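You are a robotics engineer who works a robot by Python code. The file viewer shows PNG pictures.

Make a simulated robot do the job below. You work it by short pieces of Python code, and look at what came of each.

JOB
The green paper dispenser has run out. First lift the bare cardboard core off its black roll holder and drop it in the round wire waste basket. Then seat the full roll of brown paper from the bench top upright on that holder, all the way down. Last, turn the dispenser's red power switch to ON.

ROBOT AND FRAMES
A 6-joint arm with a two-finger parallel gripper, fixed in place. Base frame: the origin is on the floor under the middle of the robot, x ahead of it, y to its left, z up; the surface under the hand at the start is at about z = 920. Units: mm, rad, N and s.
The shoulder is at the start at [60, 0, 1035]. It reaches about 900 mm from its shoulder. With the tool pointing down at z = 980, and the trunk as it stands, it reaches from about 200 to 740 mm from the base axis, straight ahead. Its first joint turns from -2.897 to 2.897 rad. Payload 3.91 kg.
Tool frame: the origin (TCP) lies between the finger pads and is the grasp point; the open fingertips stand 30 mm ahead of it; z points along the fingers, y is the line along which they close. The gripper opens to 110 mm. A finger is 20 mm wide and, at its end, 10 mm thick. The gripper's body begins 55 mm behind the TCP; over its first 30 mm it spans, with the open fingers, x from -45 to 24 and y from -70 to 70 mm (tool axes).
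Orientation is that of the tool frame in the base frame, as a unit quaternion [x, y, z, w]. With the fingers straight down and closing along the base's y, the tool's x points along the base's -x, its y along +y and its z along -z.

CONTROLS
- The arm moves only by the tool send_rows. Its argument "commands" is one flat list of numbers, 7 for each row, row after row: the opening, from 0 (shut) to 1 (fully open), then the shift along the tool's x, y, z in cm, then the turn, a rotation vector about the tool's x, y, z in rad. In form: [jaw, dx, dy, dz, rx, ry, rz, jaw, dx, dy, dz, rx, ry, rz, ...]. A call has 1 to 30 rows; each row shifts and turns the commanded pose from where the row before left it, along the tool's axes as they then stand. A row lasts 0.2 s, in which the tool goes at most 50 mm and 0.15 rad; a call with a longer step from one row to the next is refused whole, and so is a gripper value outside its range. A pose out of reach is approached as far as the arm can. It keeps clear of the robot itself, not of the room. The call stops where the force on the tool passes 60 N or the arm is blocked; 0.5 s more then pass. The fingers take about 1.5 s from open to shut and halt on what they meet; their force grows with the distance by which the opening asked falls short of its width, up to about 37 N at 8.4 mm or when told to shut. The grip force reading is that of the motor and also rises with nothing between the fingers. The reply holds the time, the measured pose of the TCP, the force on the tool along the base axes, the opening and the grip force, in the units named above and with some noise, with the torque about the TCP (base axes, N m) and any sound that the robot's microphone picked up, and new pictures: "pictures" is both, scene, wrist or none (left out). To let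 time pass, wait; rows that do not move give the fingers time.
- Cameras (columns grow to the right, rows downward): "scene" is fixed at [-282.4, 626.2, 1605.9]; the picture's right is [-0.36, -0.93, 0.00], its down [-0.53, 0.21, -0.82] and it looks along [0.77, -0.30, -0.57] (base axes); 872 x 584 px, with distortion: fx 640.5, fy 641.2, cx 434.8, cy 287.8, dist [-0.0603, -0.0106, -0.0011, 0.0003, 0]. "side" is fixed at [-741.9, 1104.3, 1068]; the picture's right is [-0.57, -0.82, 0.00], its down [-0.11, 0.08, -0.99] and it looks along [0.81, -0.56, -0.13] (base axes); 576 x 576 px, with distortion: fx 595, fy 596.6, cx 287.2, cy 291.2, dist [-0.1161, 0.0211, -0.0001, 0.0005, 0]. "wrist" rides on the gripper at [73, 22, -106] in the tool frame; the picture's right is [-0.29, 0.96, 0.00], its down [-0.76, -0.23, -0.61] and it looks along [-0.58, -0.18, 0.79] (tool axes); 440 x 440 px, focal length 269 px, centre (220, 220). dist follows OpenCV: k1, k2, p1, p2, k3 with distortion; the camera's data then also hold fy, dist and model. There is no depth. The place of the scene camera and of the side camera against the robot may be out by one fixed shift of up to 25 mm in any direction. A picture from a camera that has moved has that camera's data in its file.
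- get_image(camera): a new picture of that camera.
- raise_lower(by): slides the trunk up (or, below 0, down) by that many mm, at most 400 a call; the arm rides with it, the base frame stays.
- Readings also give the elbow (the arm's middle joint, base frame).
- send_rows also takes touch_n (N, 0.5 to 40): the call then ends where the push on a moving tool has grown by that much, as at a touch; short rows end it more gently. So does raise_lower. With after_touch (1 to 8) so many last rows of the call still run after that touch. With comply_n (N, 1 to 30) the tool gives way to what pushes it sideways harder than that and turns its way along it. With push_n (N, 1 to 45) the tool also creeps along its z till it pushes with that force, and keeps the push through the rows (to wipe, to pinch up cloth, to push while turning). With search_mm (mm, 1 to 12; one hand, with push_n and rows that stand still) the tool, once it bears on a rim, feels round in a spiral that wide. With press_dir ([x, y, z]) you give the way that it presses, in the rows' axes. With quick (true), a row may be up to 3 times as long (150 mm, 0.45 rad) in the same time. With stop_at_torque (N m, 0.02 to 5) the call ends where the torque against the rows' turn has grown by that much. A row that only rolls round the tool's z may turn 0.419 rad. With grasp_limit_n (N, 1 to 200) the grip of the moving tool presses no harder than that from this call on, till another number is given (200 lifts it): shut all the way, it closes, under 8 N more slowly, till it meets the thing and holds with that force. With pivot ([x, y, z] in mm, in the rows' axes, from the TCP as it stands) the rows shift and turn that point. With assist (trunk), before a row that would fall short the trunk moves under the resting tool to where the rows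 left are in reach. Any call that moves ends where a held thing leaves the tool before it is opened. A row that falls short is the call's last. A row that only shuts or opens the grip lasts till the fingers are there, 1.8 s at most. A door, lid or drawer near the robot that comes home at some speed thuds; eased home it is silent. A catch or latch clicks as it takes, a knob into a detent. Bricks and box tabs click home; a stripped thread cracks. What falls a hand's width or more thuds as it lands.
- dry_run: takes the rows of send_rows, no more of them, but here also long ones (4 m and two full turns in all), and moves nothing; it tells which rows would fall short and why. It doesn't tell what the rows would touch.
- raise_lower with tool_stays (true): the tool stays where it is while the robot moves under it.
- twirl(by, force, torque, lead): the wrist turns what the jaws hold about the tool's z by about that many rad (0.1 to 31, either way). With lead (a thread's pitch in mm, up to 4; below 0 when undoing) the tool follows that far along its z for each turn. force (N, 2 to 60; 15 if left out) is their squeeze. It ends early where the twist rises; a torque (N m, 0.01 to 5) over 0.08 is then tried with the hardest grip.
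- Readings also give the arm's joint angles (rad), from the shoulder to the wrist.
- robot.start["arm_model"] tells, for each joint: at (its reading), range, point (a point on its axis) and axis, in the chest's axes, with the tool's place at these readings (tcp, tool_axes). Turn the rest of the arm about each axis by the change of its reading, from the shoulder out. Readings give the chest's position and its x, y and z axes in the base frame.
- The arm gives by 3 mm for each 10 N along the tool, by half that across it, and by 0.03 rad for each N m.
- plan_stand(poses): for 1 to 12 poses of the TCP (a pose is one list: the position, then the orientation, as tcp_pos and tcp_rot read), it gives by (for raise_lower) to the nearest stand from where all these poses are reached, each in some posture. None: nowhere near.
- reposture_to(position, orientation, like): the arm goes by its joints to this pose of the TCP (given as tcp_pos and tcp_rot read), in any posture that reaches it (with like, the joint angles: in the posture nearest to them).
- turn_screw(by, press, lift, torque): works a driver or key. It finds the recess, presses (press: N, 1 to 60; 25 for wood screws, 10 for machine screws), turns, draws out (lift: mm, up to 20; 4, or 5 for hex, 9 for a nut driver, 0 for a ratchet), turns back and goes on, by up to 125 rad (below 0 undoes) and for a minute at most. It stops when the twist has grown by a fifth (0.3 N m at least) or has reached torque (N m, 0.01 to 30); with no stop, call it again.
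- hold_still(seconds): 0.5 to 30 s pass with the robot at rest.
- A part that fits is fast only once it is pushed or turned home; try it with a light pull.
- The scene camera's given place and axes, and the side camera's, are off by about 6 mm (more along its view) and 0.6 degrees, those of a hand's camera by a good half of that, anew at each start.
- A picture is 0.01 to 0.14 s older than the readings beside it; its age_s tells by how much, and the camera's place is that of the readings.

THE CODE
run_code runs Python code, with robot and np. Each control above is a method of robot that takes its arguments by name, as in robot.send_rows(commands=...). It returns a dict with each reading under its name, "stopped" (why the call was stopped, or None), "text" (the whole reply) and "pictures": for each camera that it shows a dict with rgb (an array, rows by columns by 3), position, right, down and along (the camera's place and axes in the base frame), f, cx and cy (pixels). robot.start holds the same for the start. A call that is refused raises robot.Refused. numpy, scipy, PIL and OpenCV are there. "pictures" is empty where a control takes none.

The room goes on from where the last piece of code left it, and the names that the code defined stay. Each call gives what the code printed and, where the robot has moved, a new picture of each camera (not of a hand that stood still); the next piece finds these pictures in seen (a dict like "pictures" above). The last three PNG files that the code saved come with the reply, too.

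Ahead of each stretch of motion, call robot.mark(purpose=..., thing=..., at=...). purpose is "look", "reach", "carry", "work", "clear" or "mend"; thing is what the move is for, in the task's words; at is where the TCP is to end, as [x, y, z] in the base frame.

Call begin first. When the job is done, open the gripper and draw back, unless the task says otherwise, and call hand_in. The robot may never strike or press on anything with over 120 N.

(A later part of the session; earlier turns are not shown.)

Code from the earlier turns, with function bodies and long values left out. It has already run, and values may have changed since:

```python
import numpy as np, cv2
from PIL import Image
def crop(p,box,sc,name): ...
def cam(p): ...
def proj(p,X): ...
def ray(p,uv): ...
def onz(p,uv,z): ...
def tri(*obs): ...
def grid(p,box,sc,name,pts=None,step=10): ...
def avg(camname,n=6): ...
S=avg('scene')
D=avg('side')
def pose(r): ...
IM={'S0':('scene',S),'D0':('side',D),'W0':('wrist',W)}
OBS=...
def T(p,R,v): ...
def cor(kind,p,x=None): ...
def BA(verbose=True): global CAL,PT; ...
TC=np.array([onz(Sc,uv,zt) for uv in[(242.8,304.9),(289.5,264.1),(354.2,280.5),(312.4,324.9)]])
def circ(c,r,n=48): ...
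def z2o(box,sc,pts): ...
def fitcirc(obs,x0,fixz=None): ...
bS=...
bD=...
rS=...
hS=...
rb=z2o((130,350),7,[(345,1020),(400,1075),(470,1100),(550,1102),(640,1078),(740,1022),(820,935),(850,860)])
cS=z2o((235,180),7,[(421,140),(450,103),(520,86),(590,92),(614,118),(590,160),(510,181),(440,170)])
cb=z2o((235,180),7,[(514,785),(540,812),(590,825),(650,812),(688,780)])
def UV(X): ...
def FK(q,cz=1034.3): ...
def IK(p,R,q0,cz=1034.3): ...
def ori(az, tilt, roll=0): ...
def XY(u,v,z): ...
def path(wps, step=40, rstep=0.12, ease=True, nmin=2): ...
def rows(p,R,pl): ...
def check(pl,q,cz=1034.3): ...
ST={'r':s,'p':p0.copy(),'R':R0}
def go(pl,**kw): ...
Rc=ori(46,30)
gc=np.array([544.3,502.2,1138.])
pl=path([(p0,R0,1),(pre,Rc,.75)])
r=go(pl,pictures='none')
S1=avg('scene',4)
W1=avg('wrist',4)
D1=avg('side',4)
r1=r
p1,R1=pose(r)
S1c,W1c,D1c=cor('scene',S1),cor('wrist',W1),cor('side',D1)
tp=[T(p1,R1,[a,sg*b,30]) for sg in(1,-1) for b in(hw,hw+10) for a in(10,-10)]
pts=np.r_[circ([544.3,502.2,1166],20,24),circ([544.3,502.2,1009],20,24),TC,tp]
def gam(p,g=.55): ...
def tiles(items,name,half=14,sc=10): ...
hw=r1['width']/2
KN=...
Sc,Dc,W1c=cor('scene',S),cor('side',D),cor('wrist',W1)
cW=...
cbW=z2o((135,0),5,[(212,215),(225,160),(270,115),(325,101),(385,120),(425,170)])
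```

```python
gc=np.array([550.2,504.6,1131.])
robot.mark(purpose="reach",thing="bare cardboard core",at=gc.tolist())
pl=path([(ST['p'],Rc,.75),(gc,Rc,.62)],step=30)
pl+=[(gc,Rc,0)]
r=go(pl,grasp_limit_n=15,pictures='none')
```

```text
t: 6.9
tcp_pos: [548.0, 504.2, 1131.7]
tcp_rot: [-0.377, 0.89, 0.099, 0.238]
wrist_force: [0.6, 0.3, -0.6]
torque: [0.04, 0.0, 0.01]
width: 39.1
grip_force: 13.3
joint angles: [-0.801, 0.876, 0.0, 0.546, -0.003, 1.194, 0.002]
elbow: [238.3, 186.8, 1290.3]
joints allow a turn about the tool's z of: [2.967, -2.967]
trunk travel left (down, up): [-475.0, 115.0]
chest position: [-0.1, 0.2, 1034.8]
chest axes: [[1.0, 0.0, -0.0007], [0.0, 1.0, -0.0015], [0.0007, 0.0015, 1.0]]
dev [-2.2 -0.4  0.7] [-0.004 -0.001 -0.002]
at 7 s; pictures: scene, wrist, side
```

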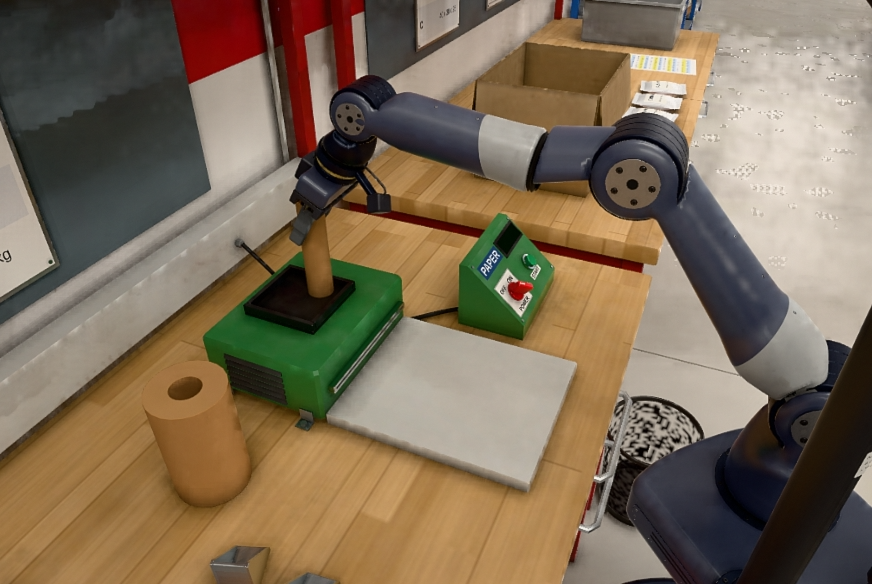

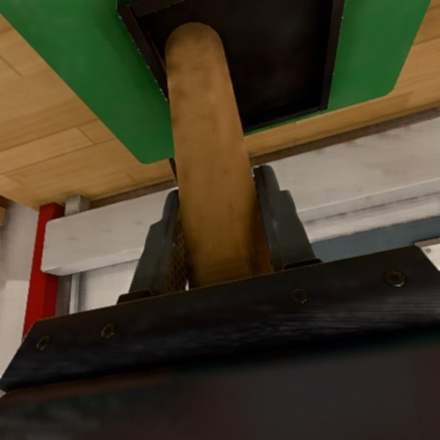

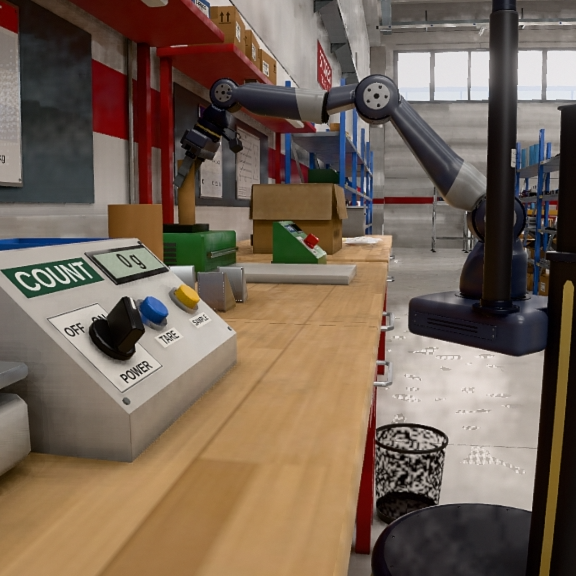

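```python
r2=r;W2=avg('wrist',4);S2=avg('scene',4)
print('basket',fitcirc([(Sc,bS),(Dc,bD)],[600,-330,300,130])[0])
for uv in[(651,277),(565,584),(660,248.5),(699,108)]:print(UV(onz(Sc,uv,902)))
gb=XY(165,660,540)
def azs(p): return np.degrees(np.arctan2(p[1],p[0]-60))
def wp(p,t,j=0): return (np.array(p,float),ori(azs(p),t),j)
wps=[(gc,Rc,0),(gc+[0,0,32],Rc,0),wp(XY(690,55,1190),29),wp(XY(560,250,1205),25),wp(XY(380,460,1195),22),wp(XY(200,590,1130),20),wp(XY(150,620,950),18),wp(XY(150,640,720),16),wp(gb,15)]
pl=path(wps,step=47)
print(len(pl));q=check(pl,r['joint angles'])
cb_t=Rc.inv().apply([0,0,1006-1131.7])
print([tuple(UV(p+R.apply(cb_t))) for p,R,j in pl])
```

```text
basket [ 612.8 -341.8  280.9  125.4]
[281. 439. 902.]
[ 274. -230.  902.]
[280. 553. 902.]
[ 281. 1478.  902.]
33
[ 550.  505. 1147.] uv [ 746.   32. 1147.] q [-0.8   0.9   0.46  0.    1.26 -0.  ] err 0.0 wrist [ 643.   34. 1324.] j 0.0
[ 544.  494. 1176.] uv [ 734.   35. 1176.] q [-0.8   0.87  0.43 -0.    1.32  0.  ] err 0.0 wrist [ 632.   36. 1354.] j 0.0
[ 527.  453. 1189.] uv [ 693.   53. 1189.] q [-0.77  0.72  0.65 -0.    1.27  0.  ] err 0.0 wrist [ 593.   51. 1369.] j 0.0
[ 531.  406. 1195.] uv [ 663.   88. 1195.] q [-0.71  0.63  0.77  0.    1.25 -0.01] err 0.0 wrist [ 566.   81. 1376.] j 0.0
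[ 540.  361. 1200.] uv [ 637.  127. 1200.] q [-0.64  0.57  0.84  0.    1.25 -0.01] err 0.0 wrist [ 544.  114. 1382.] j 0.0
[ 552.  315. 1202.] uv [ 614.  167. 1202.] q [-0.57  0.53  0.89  0.    1.26 -0.  ] err 0.0 wrist [ 524.  148. 1386.] j 0.0
[ 564.  270. 1204.] uv [ 590.  208. 1204.] q [-0.49  0.49  0.93 -0.    1.27  0.  ] err 0.0 wrist [ 504.  182. 1389.] j 0.0
[ 572.  224. 1205.] uv [ 563.  246. 1205.] q [-0.41  0.46  0.97 -0.    1.27  0.  ] err 0.0 wrist [ 482.  214. 1391.] j 0.0
[ 577.  177. 1205.] uv [ 534.  283. 1205.] q [-0.33  0.43  1.01 -0.    1.27  0.  ] err 0.0 wrist [ 458.  246. 1391.] j 0.0
[ 582.  131. 1204.] uv [ 504.  319. 1204.] q [-0.25  0.41  1.03 -0.    1.28  0.  ] err 0.0 wrist [ 433.  277. 1391.] j 0.0
[ 587.   84. 1202.] uv [ 475.  355. 1202.] q [-0.16  0.4   1.05 -0.    1.28  0.  ] err 0.0 wrist [ 409.  308. 1391.] j 0.0
[ 591.   38. 1200.] uv [ 444.  391. 1200.] q [-0.07  0.4   1.06 -0.    1.28  0.  ] err 0.0 wrist [ 384.  339. 1389.] j 0.0
[ 593.   -9. 1198.] uv [ 413.  426. 1198.] q [ 0.01  0.41  1.05 -0.    1.29  0.  ] err 0.0 wrist [ 358.  369. 1387.] j 0.0
[ 594.  -56. 1195.] uv [ 380.  460. 1195.] q [ 0.1   0.43  1.04 -0.    1.3   0.  ] err 0.0 wrist [ 332.  400. 1385.] j 0.0
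[ 591. -102. 1190.] uv [ 346.  491. 1190.] q [ 0.19  0.44  1.03 -0.    1.29  0.  ] err 0.0 wrist [ 303.  428. 1381.] j 0.0
[ 585. -148. 1182.] uv [ 309.  518. 1182.] q [ 0.27  0.46  1.03 -0.    1.28  0.  ] err 0.0 wrist [ 273.  454. 1373.] j 0.0
[ 577. -193. 1170.] uv [ 272.  544. 1170.] q [ 0.35  0.48  1.03 -0.    1.27  0.  ] err 0.0 wrist [ 241.  478. 1362.] j 0.0
[ 568. -236. 1154.] uv [ 235.  568. 1154.] q [ 0.43  0.51  1.03 -0.    1.24  0.  ] err 0.0 wrist [ 210.  501. 1346.] j 0.0
[ 559. -275. 1131.] uv [ 201.  590. 1131.] q [ 0.5   0.55  1.05 -0.    1.2   0.  ] err 0.0 wrist [ 181.  522. 1323.] j 0.0
[ 553. -299. 1091.] uv [ 180.  602. 1091.] q [ 0.54  0.59  1.1  -0.    1.11  0.  ] err 0.0 wrist [ 163.  536. 1284.] j 0.0
[ 549. -314. 1047.] uv [ 166.  610. 1047.] q [ 0.57  0.64  1.16 -0.    1.02  0.  ] err 0.0 wrist [ 152.  545. 1241.] j 0.0
[ 546. -324. 1001.] uv [ 157.  615. 1001.] q [ 0.59  0.7   1.2  -0.    0.92  0.  ] err 0.0 wrist [ 144.  552. 1196.] j 0.0
[ 544. -332.  955.] uv [150. 620. 955.] q [ 0.6   0.77  1.24 -0.    0.82  0.  ] err 0.0 wrist [ 139.  557. 1150.] j 0.0
[ 545. -336.  908.] uv [148. 623. 908.] q [ 0.6   0.85  1.25 -0.    0.74 -0.  ] err 0.0 wrist [ 137.  562. 1104.] j 0.0
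[ 547. -340.  862.] uv [147. 627. 862.] q [ 0.61  0.94  1.25 -0.    0.66 -0.  ] err 0.0 wrist [ 136.  568. 1058.] j 0.0
[ 551. -343.  815.] uv [147. 632. 815.] q [ 0.61  1.03  1.22 -0.    0.6  -0.  ] err 0.0 wrist [ 137.  573. 1011.] j 0.0
[ 554. -345.  768.] uv [148. 636. 768.] q [ 0.61  1.14  1.18 -0.    0.54  0.  ] err 0.0 wrist [138. 579. 965.] j 0.0
[ 558. -346.  722.] uv [150. 640. 722.] q [ 0.61  1.25  1.12 -0.    0.5   0.  ] err 0.0 wrist [140. 584. 919.] j 0.0
[ 563. -348.  675.] uv [152. 644. 675.] q [ 0.6   1.36  1.03 -0.    0.47  0.  ] err 0.0 wrist [142. 590. 872.] j 0.0
[ 569. -349.  629.] uv [156. 649. 629.] q [ 0.6   1.48  0.93 -0.    0.46  0.  ] err 0.0 wrist [146. 596. 826.] j 0.0
[ 576. -350.  582.] uv [160. 655. 582.] q [ 0.59  1.61  0.79 -0.    0.48  0.  ] err 0.0 wrist [150. 602. 780.] j 0.0
[ 581. -350.  552.] uv [164. 659. 552.] q [ 0.59  1.71  0.67 -0.    0.5   0.  ] err 0.0 wrist [153. 606. 750.] j 0.0
[ 583. -350.  540.] uv [165. 660. 540.] q [ 0.59  1.75  0.62 -0.    0.51  0.  ] err 0.0 wrist [155. 608. 738.] j 0.0
[(np.float64(746.0), np.float64(32.0), np.float64(1021.0)), (np.float64(733.0), np.float64(35.0), np.float64(1050.0)), (np.float64(691.0), np.float64(53.0), np.float64(1064.0)), (np.float64(659.0), np.float64(88.0), np.float64(1070.0)), (np.float64(631.0), np.float64(126.0), np.float64(1074.0)), (np.float64(606.0), np.float64(166.0), np.float64(1077.0)), (np.float64(581.0), np.float64(205.0), np.float64(1079.0)), (np.float64(553.0), np.float64(242.0), np.float64(1080.0)), (np.float64(523.0), np.float64(278.0), np.float64(1080.0)), (np.float64(493.0), np.float64(313.0), np.float64(1079.0)), (np.float64(463.0), np.float64(347.0), np.float64(1078.0)), (np.float64(432.0), np.float64(381.0), np.float64(1076.0)), (np.float64(401.0), np.float64(414.0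), np.float64(1073.0)), (np.float64(369.0), np.float64(446.0), np.float64(1071.0)), (np.float64(335.0), np.float64(475.0), np.float64(1066.0)), (np.float64(300.0), np.float64(502.0), np.float64(1057.0)), (np.float64(263.0), np.float64(526.0), np.float64(1046.0)), (np.float64(227.0), np.float64(549.0), np.float64(1030.0)), (np.float64(195.0), np.float64(569.0), np.float64(1007.0)), (np.float64(174.0), np.float64(580.0), np.float64(968.0)), (np.float64(161.0), np.float64(586.0), np.float64(923.0)), (np.float64(152.0), np.float64(591.0), np.float64(878.0)), (np.float64(146.0), np.float64(594.0), np.float64(832.0)), (np.float64(143.0), np.float64(597.0), np.float64(786.0)), (np.float64(142.0), np.float64(600.0), np.float64(739.0)), (np.float64(142.0), np.float64(603.0), np.float64(693.0)), (np.float64(143.0), np.float64(607.0), np.float64(646.0)), (np.float64(145.0), np.float64(610.0), np.float64(600.0)), (np.float64(147.0), np.float64(614.0), np.float64(553.0)), (np.float64(150.0), np.float64(618.0), np.float64(507.0)), (np.float64(154.0), np.float64(623.0), np.float64(461.0)), (np.float64(157.0), np.float64(627.0), np.float64(430.0)), (np.float64(159.0), np.float64(628.0), np.float64(419.0))]
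at 7 s; pictures: none, as the robot has not moved
```

```python
gb=XY(172,672,540)
wps=[(gc,Rc,0),(gc+[0,0,32],Rc,0),wp(XY(690,55,1190),29),wp(XY(560,250,1200),25),wp(XY(380,460,1180),22),wp(XY(215,585,1115),20),wp(XY(158,622,1000),18)]
pl=path(wps,step=45);print(len(pl))
d=robot.dry_run(commands=rows(ST['p'],ST['R'],pl+[wp(XY(152,645,720),16),wp(gb,15)]));print(d['text'])
if 'every row' in d['text']:
    robot.mark(purpose="carry",thing="bare cardboard core to the wire waste basket",at=gb.tolist())
    r=go(pl,pictures='none')
```

```text
24
every row is in reach
t: 12.6
tcp_pos: [549.5, -328.6, 1002.0]
tcp_rot: [0.288, 0.945, -0.044, 0.15]
wrist_force: [-0.2, -0.3, -0.6]
torque: [0.0, 0.0, -0.03]
width: 39.1
grip_force: 13.1
joint angles: [0.593, 0.712, 0.0, 1.173, 0.005, 0.941, -0.003]
elbow: [239.9, -119.1, 1332.7]
joints allow a turn about the tool's z of: [2.967, -2.967]
trunk travel left (down, up): [-475.0, 115.0]
chest position: [0.3, -0.2, 1034.9]
chest axes: [[1.0, 0.0, -0.0008], [0.0, 1.0, 0.0002], [0.0008, -0.0002, 1.0]]
dev [-2.  -0.5  2. ] [ 0.003 -0.002 -0.003]
at 13 s; pictures: scene, wrist, side
```

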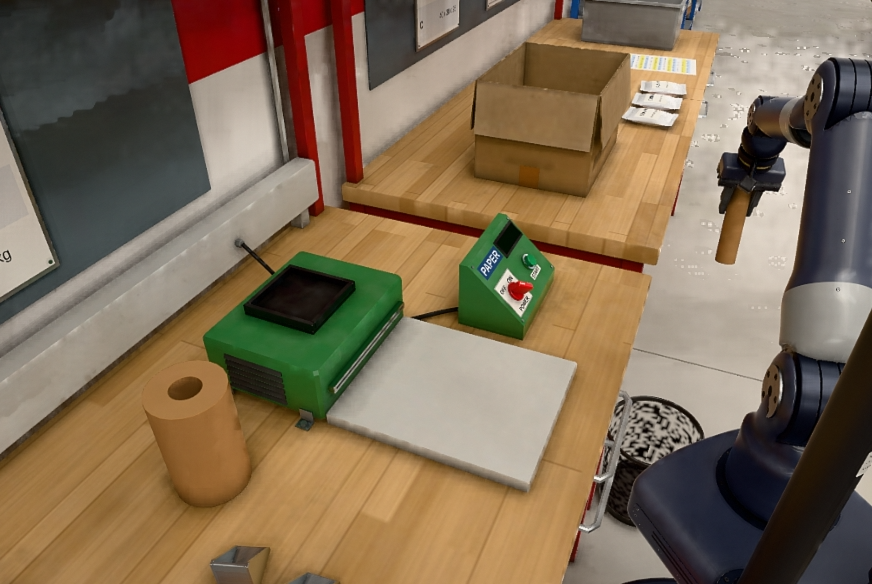

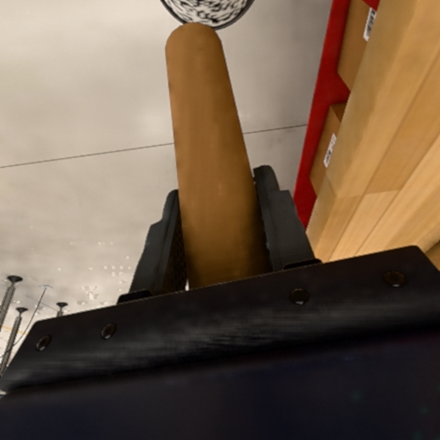

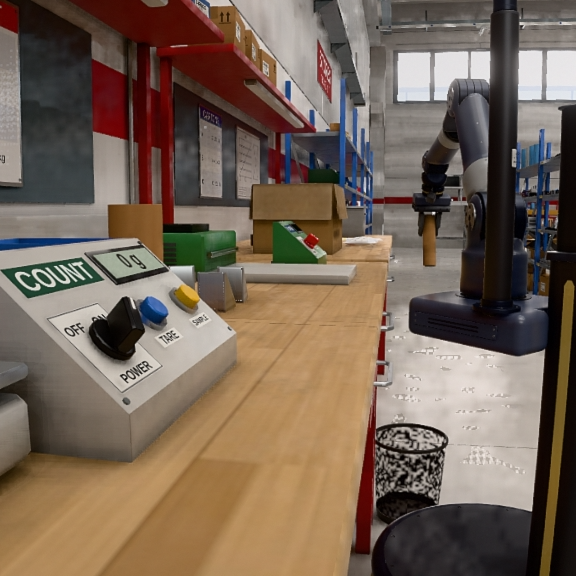

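```python
r3=r;W3=avg('wrist',3);S3=avg('scene',6);D3=avg('side',4)
bc=fitcirc([(Sc,bS),(Dc,bD)],[600,-330,300,130])[0]
grid(W3,(130,0,300,90),6,'a.png',proj(cor('wrist',W3),circ(bc[:3],bc[3])))
grid(gam(S3),(235,250,365,345),8,'b.png')
```

```text
at 13 s; pictures: a.png, b.png
```

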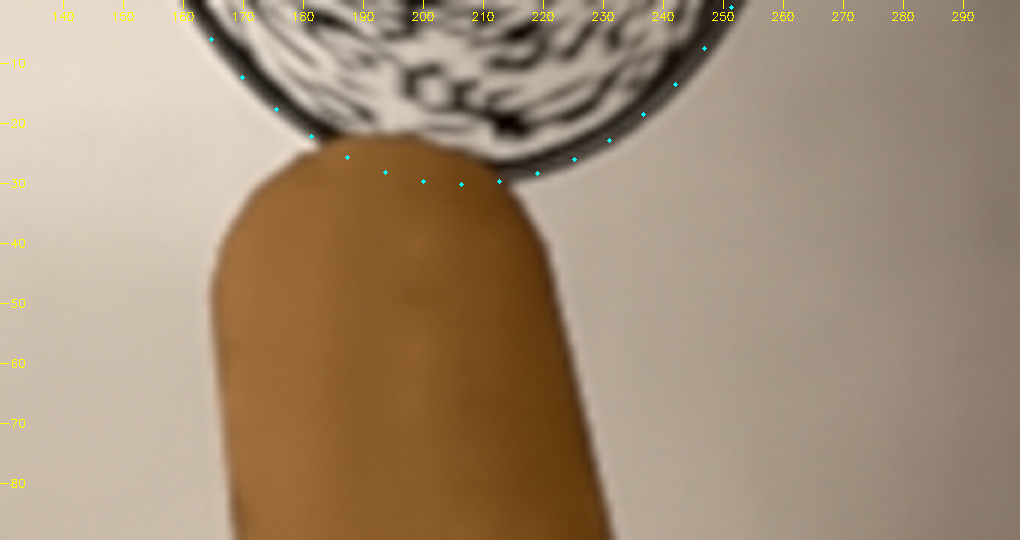

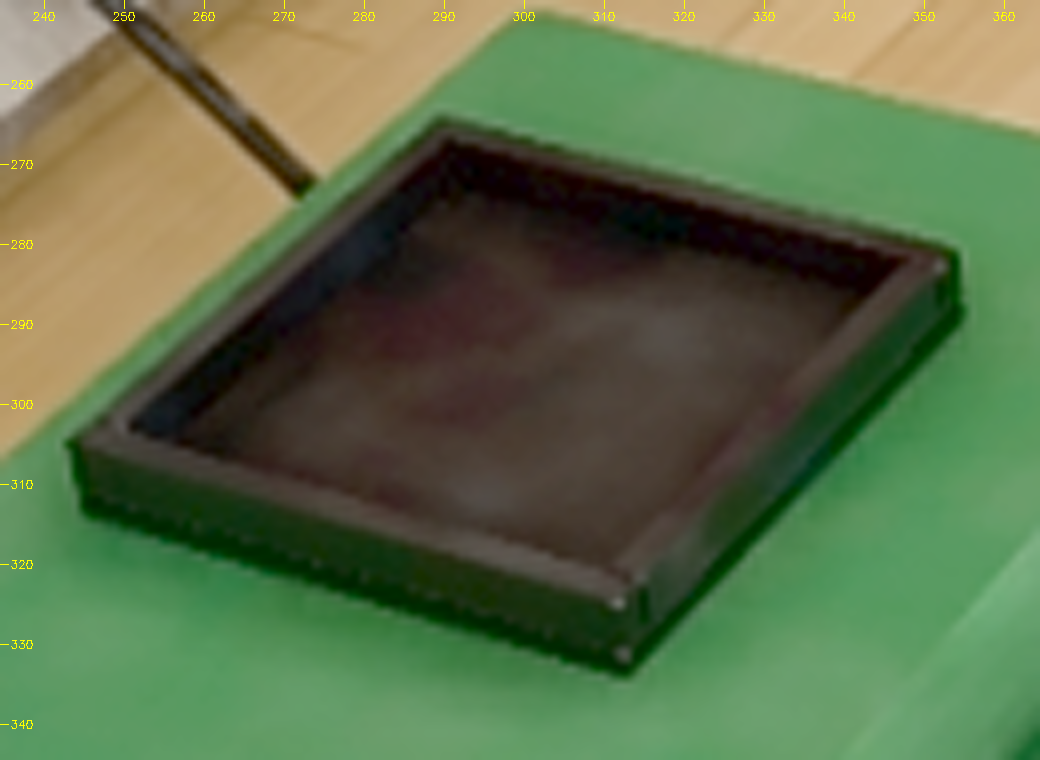

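```python
gb=XY(174,674,520)
pl=path([(ST['p'],ST['R'],0),wp(XY(154,645,730),17),wp(gb,17)],step=45)
q=check(pl[-3:],r['joint angles'])
d=robot.dry_run(commands=rows(ST['p'],ST['R'],pl));print(d['text'])
if 'every row' in d['text']:
    r=go(pl,pictures='none')
    if r['stopped'] is None and np.linalg.norm(np.array(r['tcp_pos'])-gb)<10:
        robot.mark(purpose="clear",thing="bare cardboard core, dropped in the wire waste basket",at=gb.tolist())
        r=go([(gb,pl[-1][1],.7)],pictures='none')
```

```text
[ 591. -353.  559.] uv [169. 668. 559.] q [ 0.59  1.7   0.67 -0.    0.47  0.  ] err 0.0 wrist [157. 609. 756.] j 0.0
[ 597. -353.  531.] uv [172. 672. 531.] q [ 0.58  1.8   0.54 -0.    0.51  0.  ] err 0.0 wrist [160. 614. 727.] j 0.0
[ 600. -354.  520.] uv [174. 674. 520.] q [ 0.58  1.84  0.48 -0.    0.53  0.  ] err 0.0 wrist [162. 615. 716.] j 0.0
every row is in reach
t: 15.6
tcp_pos: [598.6, -352.6, 521.0]
tcp_rot: [0.282, 0.948, -0.041, 0.14]
wrist_force: [0.0, -0.3, -1.2]
torque: [-0.02, 0.01, -0.03]
width: 39.1
grip_force: 13.2
joint angles: [0.583, 1.833, 0.0, 0.492, 0.007, 0.52, -0.012]
elbow: [360.2, -197.2, 971.9]
joints allow a turn about the tool's z of: [2.967, -2.967]
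trunk travel left (down, up): [-475.0, 115.0]
chest position: [0.7, -0.5, 1035.0]
chest axes: [[1.0, 0.0, -0.0012], [0.0, 1.0, 0.0005], [0.0012, -0.0005, 1.0]]
dev [-1.  1.  1.] [0.003 0.003 0.002]
t: 16.3
tcp_pos: [598.5, -353.1, 521.4]
tcp_rot: [0.281, 0.948, -0.041, 0.141]
wrist_force: [0.4, 0.5, -0.2]
mean force: [0.29, 0.22, 0.11]
torque: [-0.02, 0.01, -0.01]
width: 76.8
grip_force: 0.1
joint angles: [0.583, 1.833, 0.0, 0.49, 0.009, 0.524, -0.014]
elbow: [360.2, -197.2, 971.9]
joints allow a turn about the tool's z of: [2.967, -2.967]
trunk travel left (down, up): [-475.0, 115.0]
chest position: [0.6, -0.5, 1034.9]
chest axes: [[1.0, 0.0, -0.0011], [0.0, 1.0, 0.0004], [0.0011, -0.0004, 1.0]]
heard: thud
dev [-1.1  0.5  1.4] [0.002 0.001 0.004]
at 17 s; pictures: scene, wrist, side
```

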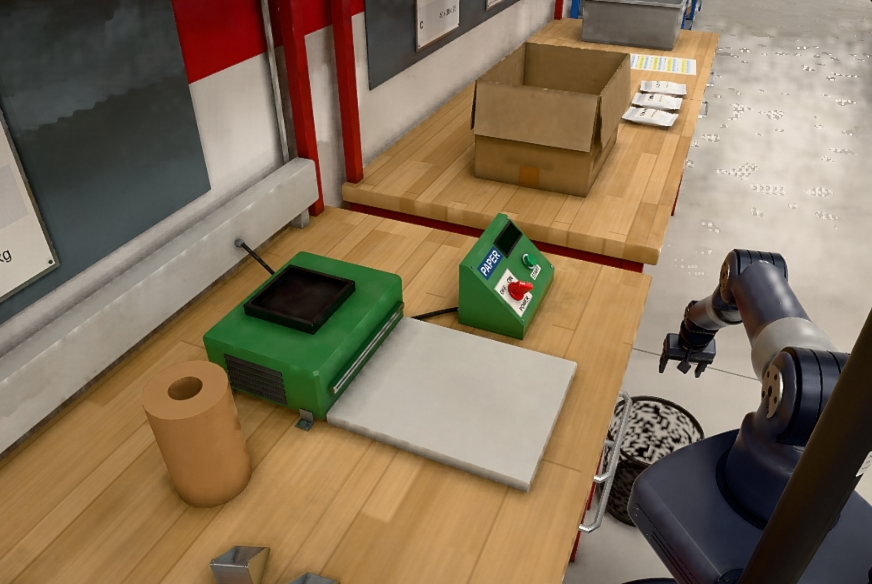

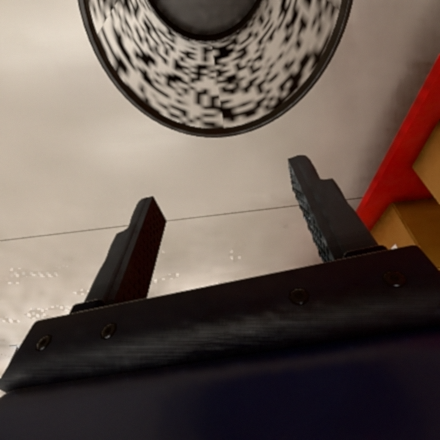

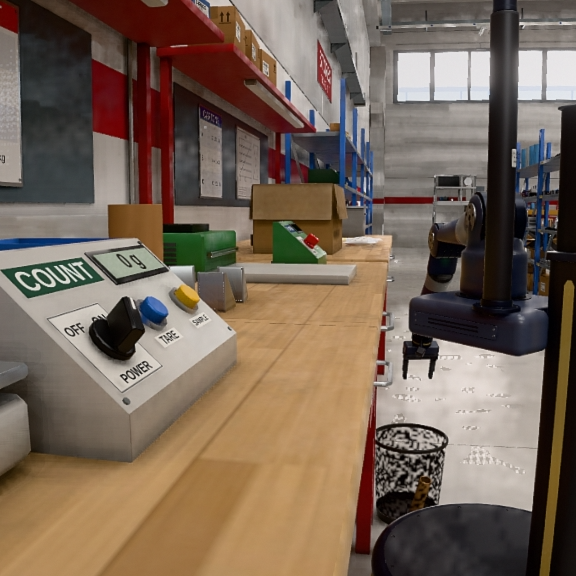

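```python
D4=avg('side',4)
grid(D4,(360,410,470,535),7,'a.png')
tiles([(gam(W2),(117,9)),(gam(W2),(132,10)),(gam(W2),(327,109)),(gam(W2),(320,106)),(gam(W2),(43,222)),(gam(S3),(312,325)),(gam(S3),(243,305)),(gam(S3),(354,281))],'b.png')
zr=PT['rolltop'][2]
print('roll',fitcirc([(Sc,rS)],[335,706,1059,50],fixz=zr)[0],fitcirc([(Sc,hS)],[335,706,1059,20],fixz=zr)[0],fitcirc([(Sc,rb)],[335,706,904,50],fixz=902)[0])
gr=np.array([333.,711,1034]);
for t in(35,40,45):
    Rr=ori(azs(gr),t);check([(gr,Rr,1),(gr+[0,0,100],Rr,1),wp([539,538,1140],t),wp([539,538,1170],t)],[-1.1,1,0,.5,0,1,0])
```

```text
roll [ 333.2  711.6 1059.    49.6] [ 333.5  711.1 1059.    19.9] [331.  711.1 904.   48.8]
[ 333.  711. 1034.] uv [ 738. -267. 1034.] q [-1.2   1.09  0.48 -0.    0.97  0.  ] err 0.0 wrist [ 631. -220. 1202.] j 1
[ 333.  711. 1134.] uv [ 738. -267. 1134.] q [-1.2   1.15  0.05 -0.    1.32  0.  ] err 0.0 wrist [ 631. -220. 1302.] j 1
[ 539.  538. 1140.] uv [ 762.    1. 1140.] q [-0.84  0.9   0.51 -0.    1.12  0.  ] err 0.0 wrist [ 644.    7. 1308.] j 0
[ 539.  538. 1170.] uv [ 762.    1. 1170.] q [-0.84  0.92  0.39 -0.    1.22  0.  ] err 0.0 wrist [ 644.    7. 1338.] j 0
[ 333.  711. 1034.] uv [ 738. -267. 1034.] q [-1.2   1.04  0.61 -0.    0.8   0.  ] err 0.0 wrist [ 618. -214. 1191.] j 1
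[ 333.  711. 1134.] uv [ 738. -267. 1134.] q [-1.2   1.03  0.33 -0.    1.09  0.  ] err 0.0 wrist [ 618. -214. 1291.] j 1
[ 539.  538. 1140.] uv [ 762.    1. 1140.] q [-0.84  0.84  0.64 -0.    0.96  0.  ] err 0.0 wrist [ 630.    8. 1297.] j 0
[ 539.  538. 1170.] uv [ 762.    1. 1170.] q [-0.84  0.85  0.55 -0.    1.05  0.  ] err 0.0 wrist [ 630.    8. 1327.] j 0
[ 333.  711. 1034.] uv [ 738. -267. 1034.] q [-1.2   1.    0.72 -0.    0.64  0.  ] err 0.0 wrist [ 606. -208. 1179.] j 1
[ 333.  711. 1134.] uv [ 738. -267. 1134.] q [-1.2   0.96  0.49 -0.    0.91  0.  ] err 0.0 wrist [ 606. -208. 1279.] j 1
[ 539.  538. 1140.] uv [ 762.    1. 1140.] q [-0.84  0.8   0.76 -0.    0.8   0.  ] err 0.0 wrist [ 617.    9. 1285.] j 0
[ 539.  538. 1170.] uv [ 762.    1. 1170.] q [-0.84  0.8   0.67 -0.    0.89  0.  ] err 0.0 wrist [ 617.    9. 1315.] j 0
at 17 s; pictures: a.png, b.png
```

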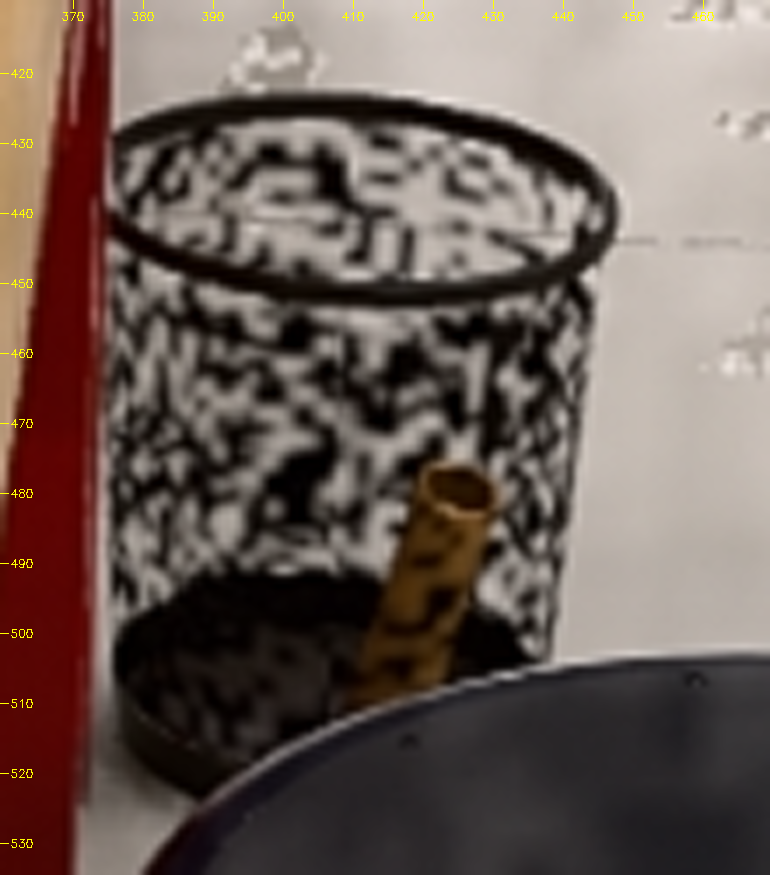

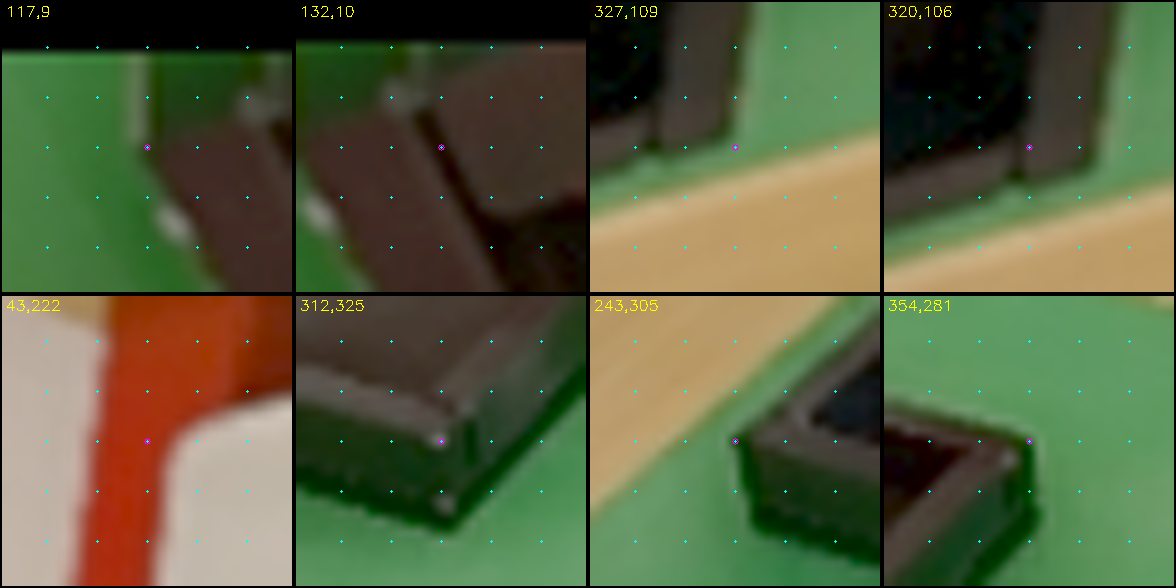

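```python
IM['W2']=('wrist',W2)
OBS['trayR']['W2']=(116.8,9.3);OBS['trayL']['W2']=(326.5,108.6);OBS['trayLi']['W2']=(319.2,104.8)
BA(False);Sc,Dc=cor('scene',S),cor('side',D);print(PT['rolltop'],PT['trayR'],PT['trayL'],PT['trayN'])
rc=PT['rolltop'].copy()
Rr=ori(azs(rc),40);zr_=Rr.apply([0,0,1])
gr=rc-[0,0,27]-6*zr_
pre=gr-95*zr_
top=wp(XY(170,560,1070),22,.8)
plA=path([(ST['p'],ST['R'],.7),wp(XY(152,635,730),17,.72),wp(XY(150,600,940),19,.76),top],step=46)
plB=path([top,wp(XY(290,400,1140),26,.88),wp(XY(500,20,1165),34,1),(gr-160*zr_+XY(0,12,-5),Rr,1),(pre,Rr,1)],step=46)
print(len(plA),len(plB));q=check(plA[::2],r['joint angles']);q=check(plB,q)
print(robot.dry_run(commands=rows(ST['p'],ST['R'],plA[1::2]+plB[1::2]+[(gr,Rr,1)]))['text'])
```

```text
[ 332.93998143  711.11556075 1060.26390336] [ 538.35376879  452.79629964 1016.7408187 ] [ 536.34869385  624.85920167 1018.17508113] [ 451.05120603  537.46689386 1017.48318716]
15 24
[ 596. -353.  534.] uv [172. 671. 534.] q [ 0.58  1.79  0.56 -0.    0.5   0.  ] err 0.0 wrist [160. 613. 730.] j 0.7
[ 579. -350.  608.] uv [162. 657. 608.] q [ 0.59  1.54  0.86 -0.    0.44  0.01] err 0.0 wrist [151. 598. 804.] j 0.71
[ 563. -344.  693.] uv [154. 641. 693.] q [ 0.6   1.31  1.09 -0.    0.45  0.01] err 0.0 wrist [143. 582. 889.] j 0.72
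[ 549. -338.  779.] uv [150. 627. 779.] q [ 0.6   1.1   1.23 -0.    0.51  0.  ] err 0.0 wrist [139. 568. 975.] j 0.73
[ 539. -329.  865.] uv [148. 614. 865.] q [ 0.6   0.9   1.31 -0.    0.62 -0.  ] err 0.0 wrist [ 137.  551. 1060.] j 0.74
[ 529. -316.  951.] uv [151. 598. 951.] q [ 0.59  0.71  1.35 -0.    0.75  0.  ] err 0.0 wrist [ 138.  532. 1144.] j 0.76
[ 520. -291. 1033.] uv [ 162.  573. 1033.] q [ 0.56  0.54  1.36 -0.    0.88  0.  ] err 0.0 wrist [ 146.  502. 1225.] j 0.79
[ 516. -276. 1070.] uv [ 170.  560. 1070.] q [ 0.54  0.47  1.35 -0.    0.94  0.  ] err 0.0 wrist [ 152.  485. 1260.] j 0.8
[ 515. -262. 1076.] uv [ 179.  549. 1076.] q [ 0.52  0.44  1.37 -0.    0.94  0.  ] err 0.0 wrist [ 158.  474. 1266.] j 0.81
[ 512. -232. 1090.] uv [ 198.  526. 1090.] q [ 0.47  0.38  1.42  0.    0.94 -0.  ] err 0.0 wrist [ 173.  450. 1279.] j 0.82
[ 506. -191. 1108.] uv [ 223.  493. 1108.] q [ 0.4   0.3   1.47  0.    0.96 -0.01] err 0.0 wrist [ 192.  416. 1295.] j 0.84
[ 500. -149. 1123.] uv [ 248.  459. 1123.] q [ 0.33  0.23  1.51  0.    0.97 -0.01] err 0.0 wrist [ 210.  383. 1310.] j 0.85
[ 493. -106. 1135.] uv [ 273.  424. 1135.] q [ 0.24  0.16  1.55 -0.    0.98 -0.  ] err 0.0 wrist [ 228.  349. 1320.] j 0.87
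[ 485.  -63. 1142.] uv [ 299.  387. 1142.] q [ 0.14  0.11  1.59 -0.    0.98  0.01] err 0.0 wrist [ 245.  314. 1325.] j 0.89
[ 475.  -19. 1146.] uv [ 323.  350. 1146.] q [ 0.04  0.06  1.63 -0.    0.97  0.01] err 0.0 wrist [ 260.  280. 1329.] j 0.9
[ 464.   24. 1150.] uv [ 345.  311. 1150.] q [-0.06  0.02  1.66 -0.    0.97  0.01] err 0.0 wrist [ 273.  247. 1331.] j 0.92
[ 452.   67. 1154.] uv [ 367.  272. 1154.] q [-0.17 -0.01  1.68 -0.    0.96  0.  ] err 0.0 wrist [ 286.  215. 1334.] j 0.93
[ 439.  110. 1157.] uv [ 388.  232. 1157.] q [-0.28 -0.02  1.69  0.    0.96 -0.  ] err 0.0 wrist [ 299.  184. 1335.] j 0.95
[ 425.  153. 1160.] uv [ 408.  193. 1160.] q [-0.4  -0.03  1.69  0.    0.95 -0.01] err 0.0 wrist [ 312.  154. 1336.] j 0.97
[ 411.  195. 1162.] uv [ 429.  153. 1162.] q [-0.51 -0.02  1.68  0.    0.93 -0.01] err 0.0 wrist [ 326.  124. 1337.] j 0.98
[ 397.  238. 1163.] uv [ 449.  113. 1163.] q [-0.61  0.01  1.66  0.    0.92 -0.01] err 0.0 wrist [ 342.   95. 1337.] j 0.99
[ 384.  281. 1164.] uv [ 470.   73. 1164.] q [-0.71  0.05  1.62  0.    0.9  -0.01] err 0.0 wrist [ 359.   66. 1337.] j 1.0
[ 372.  324. 1165.] uv [ 492.   34. 1165.] q [-0.81  0.1   1.58 -0.    0.88 -0.  ] err 0.0 wrist [ 378.   36. 1336.] j 1.0
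[ 360.  367. 1165.] uv [ 514.   -5. 1165.] q [-0.89  0.16  1.52 -0.    0.86  0.01] err 0.0 wrist [ 398.    6. 1334.] j 1.0
[ 347.  410. 1165.] uv [ 535.  -45. 1165.] q [-0.96  0.22  1.45  0.    0.84 -0.  ] err 0.0 wrist [ 418.  -24. 1331.] j 1.0
[ 334.  453. 1164.] uv [ 556.  -84. 1164.] q [-1.02  0.29  1.38  0.01  0.82 -0.02] err 0.0 wrist [ 437.  -53. 1327.] j 1.0
[ 321.  496. 1162.] uv [ 578. -124. 1162.] q [-1.08  0.37  1.3   0.02  0.81 -0.04] err 0.0 wrist [ 458.  -83. 1323.] j 1.0
[ 311.  540. 1160.] uv [ 601. -162. 1160.] q [-1.13  0.46  1.19  0.03  0.81 -0.05] err 0.0 wrist [ 481. -114. 1319.] j 1.0
[ 304.  584. 1157.] uv [ 628. -198. 1157.] q [-1.17  0.56  1.05  0.03  0.83 -0.04] err 0.0 wrist [ 508. -145. 1314.] j 1.0
[ 305.  625. 1142.] uv [ 657. -226. 1142.] q [-1.2   0.68  0.92  0.01  0.85 -0.01] err 0.0 wrist [ 537. -173. 1299.] j 1.0
[ 308.  644. 1119.] uv [ 673. -237. 1119.] q [-1.2   0.75  0.87  0.    0.82 -0.  ] err 0.0 wrist [ 552. -184. 1276.] j 1.0
[ 310.  651. 1111.] uv [ 679. -241. 1111.] q [-1.2   0.77  0.86 -0.    0.82  0.  ] err 0.0 wrist [ 559. -187. 1268.] j 1.0
every row is in reach
at 17 s; pictures: scene, wrist, side
```

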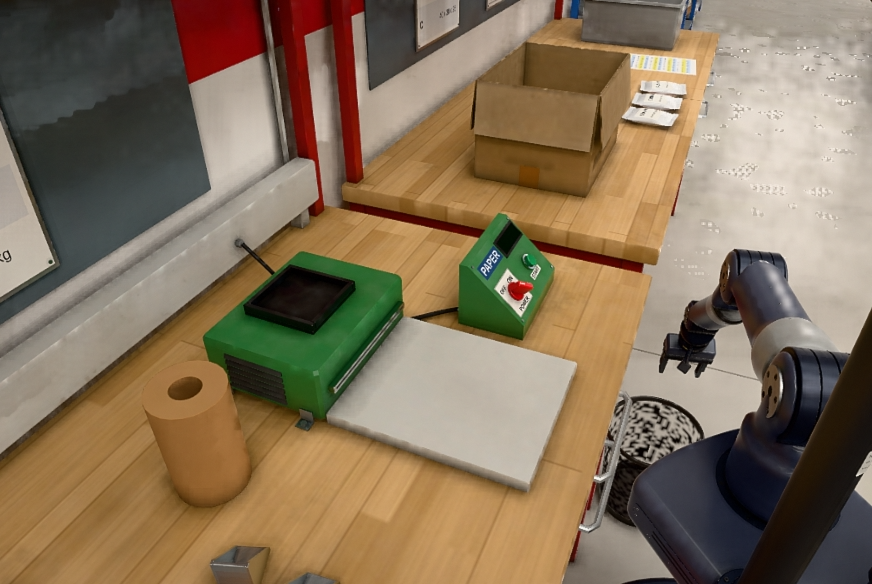

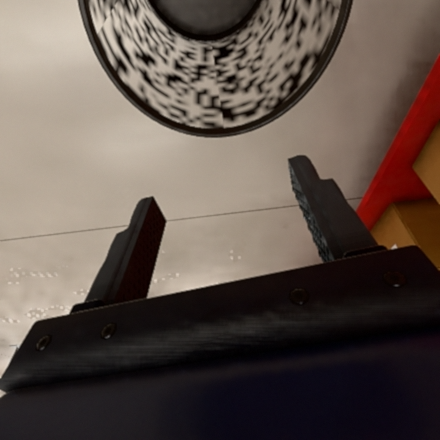

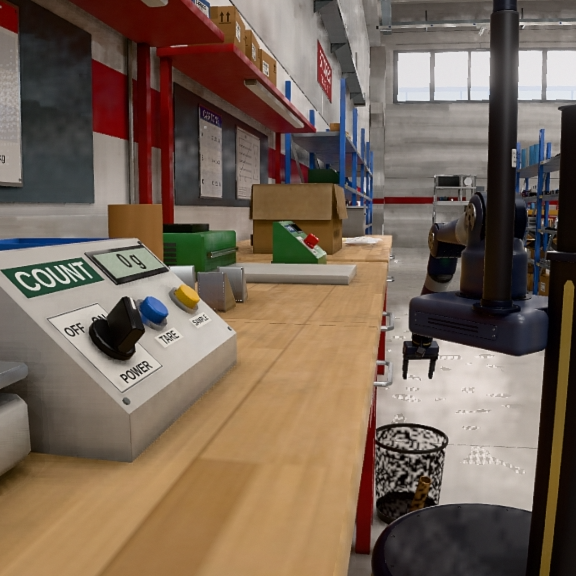

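```python
plA=[(p,R,.7) for p,R,j in plA]
plB=[(p,R,.7 if i<8 else 1.) for i,(p,R,j) in enumerate(plB)]
robot.mark(purpose="clear",thing="wire waste basket",at=top[0].tolist())
r=go(plA,pictures='none')
if r['stopped'] is None:
    robot.mark(purpose="reach",thing="full roll of brown paper",at=gr.tolist())
    r=go(plB,pictures='none')
    r5=r;W5=avg('wrist',4);S5=avg('scene',4);D5=avg('side',4)
    pts=np.r_[circ(rc,49.5),circ(rc,20,24),circ([rc[0],rc[1],902],49.5)]
    grid(W5,(0,0,440,440),2.5,'a.png',proj(cor('wrist',W5),pts),20)
```

```text
t: 20.4
tcp_pos: [512.6, -277.0, 1072.0]
tcp_rot: [0.263, 0.945, -0.049, 0.187]
wrist_force: [0.2, 0.5, 0.0]
torque: [-0.01, 0.03, 0.0]
width: 76.8
grip_force: 0.1
joint angles: [0.552, 0.459, 0.0, 1.361, 0.01, 0.934, -0.014]
elbow: [175.5, -71.4, 1376.5]
joints allow a turn about the tool's z of: [2.967, -2.967]
trunk travel left (down, up): [-475.0, 115.0]
chest position: [0.1, -0.1, 1034.9]
chest axes: [[1.0, 0.0, -0.0006], [0.0, 1.0, 0.0001], [0.0006, -0.0001, 1.0]]
dev [-3.6 -1.2  2. ] [ 0.002 -0.007  0.002]
t: 26.2
tcp_pos: [309.0, 650.2, 1110.2]
tcp_rot: [-0.532, 0.774, 0.193, 0.283]
wrist_force: [0.4, 0.3, -0.5]
torque: [-0.01, 0.04, 0.01]
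width: 109.5
grip_force: 0.1
joint angles: [-1.206, 0.756, 0.0, 0.876, -0.005, 0.808, 0.003]
elbow: [142.2, 213.5, 1321.1]
joints allow a turn about the tool's z of: [2.967, -2.967]
trunk travel left (down, up): [-475.0, 115.0]
chest position: [-0.5, 1.3, 1034.7]
chest axes: [[1.0, 0.0, -0.0002], [0.0, 1.0, -0.0017], [0.0002, 0.0017, 1.0]]
dev [-0.7 -0.3 -0.4] [ 0.    -0.003 -0.001]
at 26 s; pictures: scene, wrist, side, a.png
```

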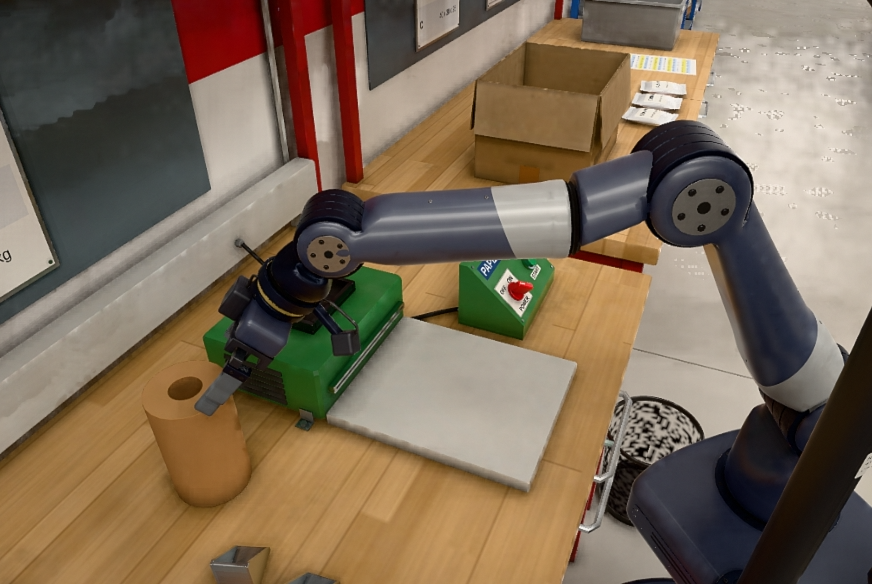

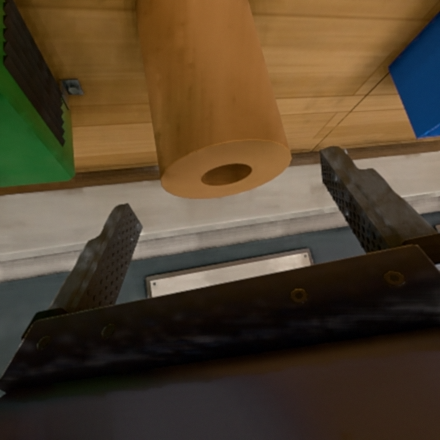

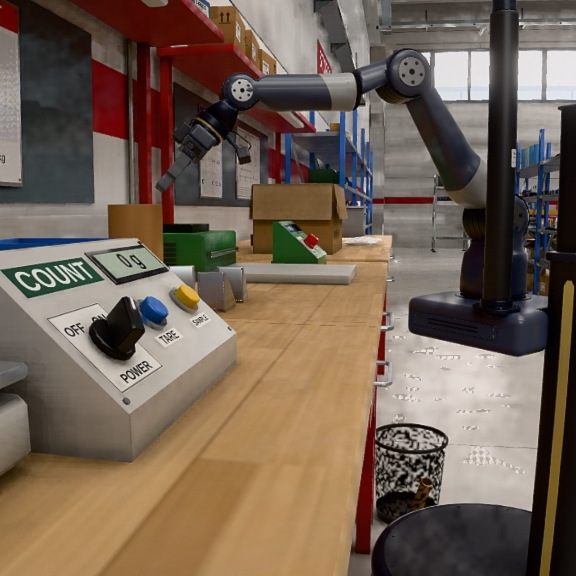

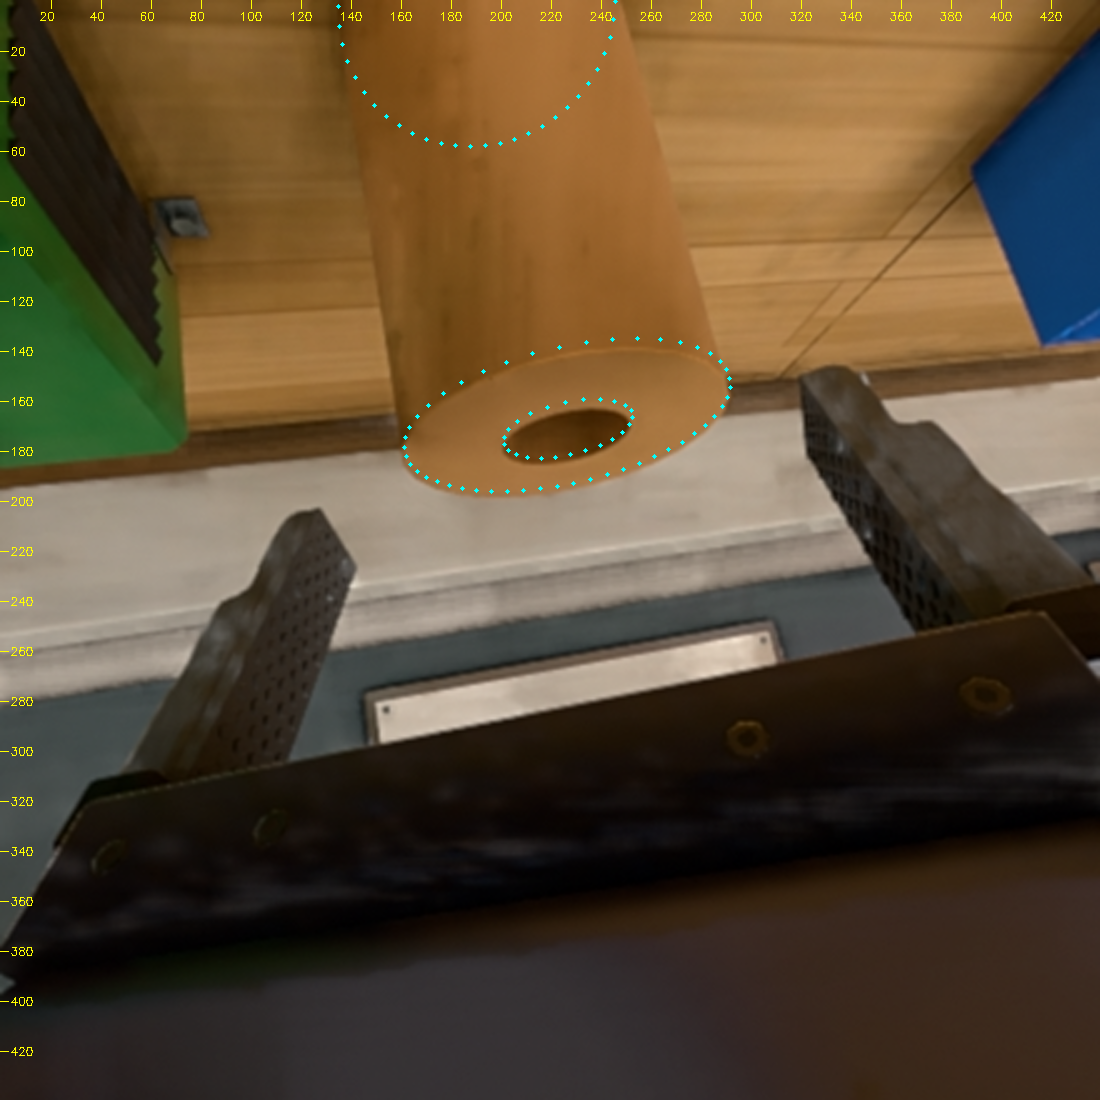

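```python
grid(W5,(150,125,300,210),7,'a.png')
tiles([(W5,(154,284)),(S5,(205,408)),(D5,(163,186)),(W5,(72,87))],'b.png')
p5,R5=pose(r5);hw=r5['width']/2
tp=[T(p5,R5,[a,sg*b,30]) for sg in(1,-1) for b in(hw,hw+10) for a in(10,-10)]
grid(S5,(180,320,290,430),8,'c.png',proj(Sc,tp))
print(proj(Dc,T(p5,R5,[0,hw+10,30])),proj(Sc,T(p5,R5,[0,hw+10,30])))
```

```text
[[159.97813623 187.86034249]] [[201.92898312 412.33974008]]
at 26 s; pictures: a.png, b.png, c.png
```

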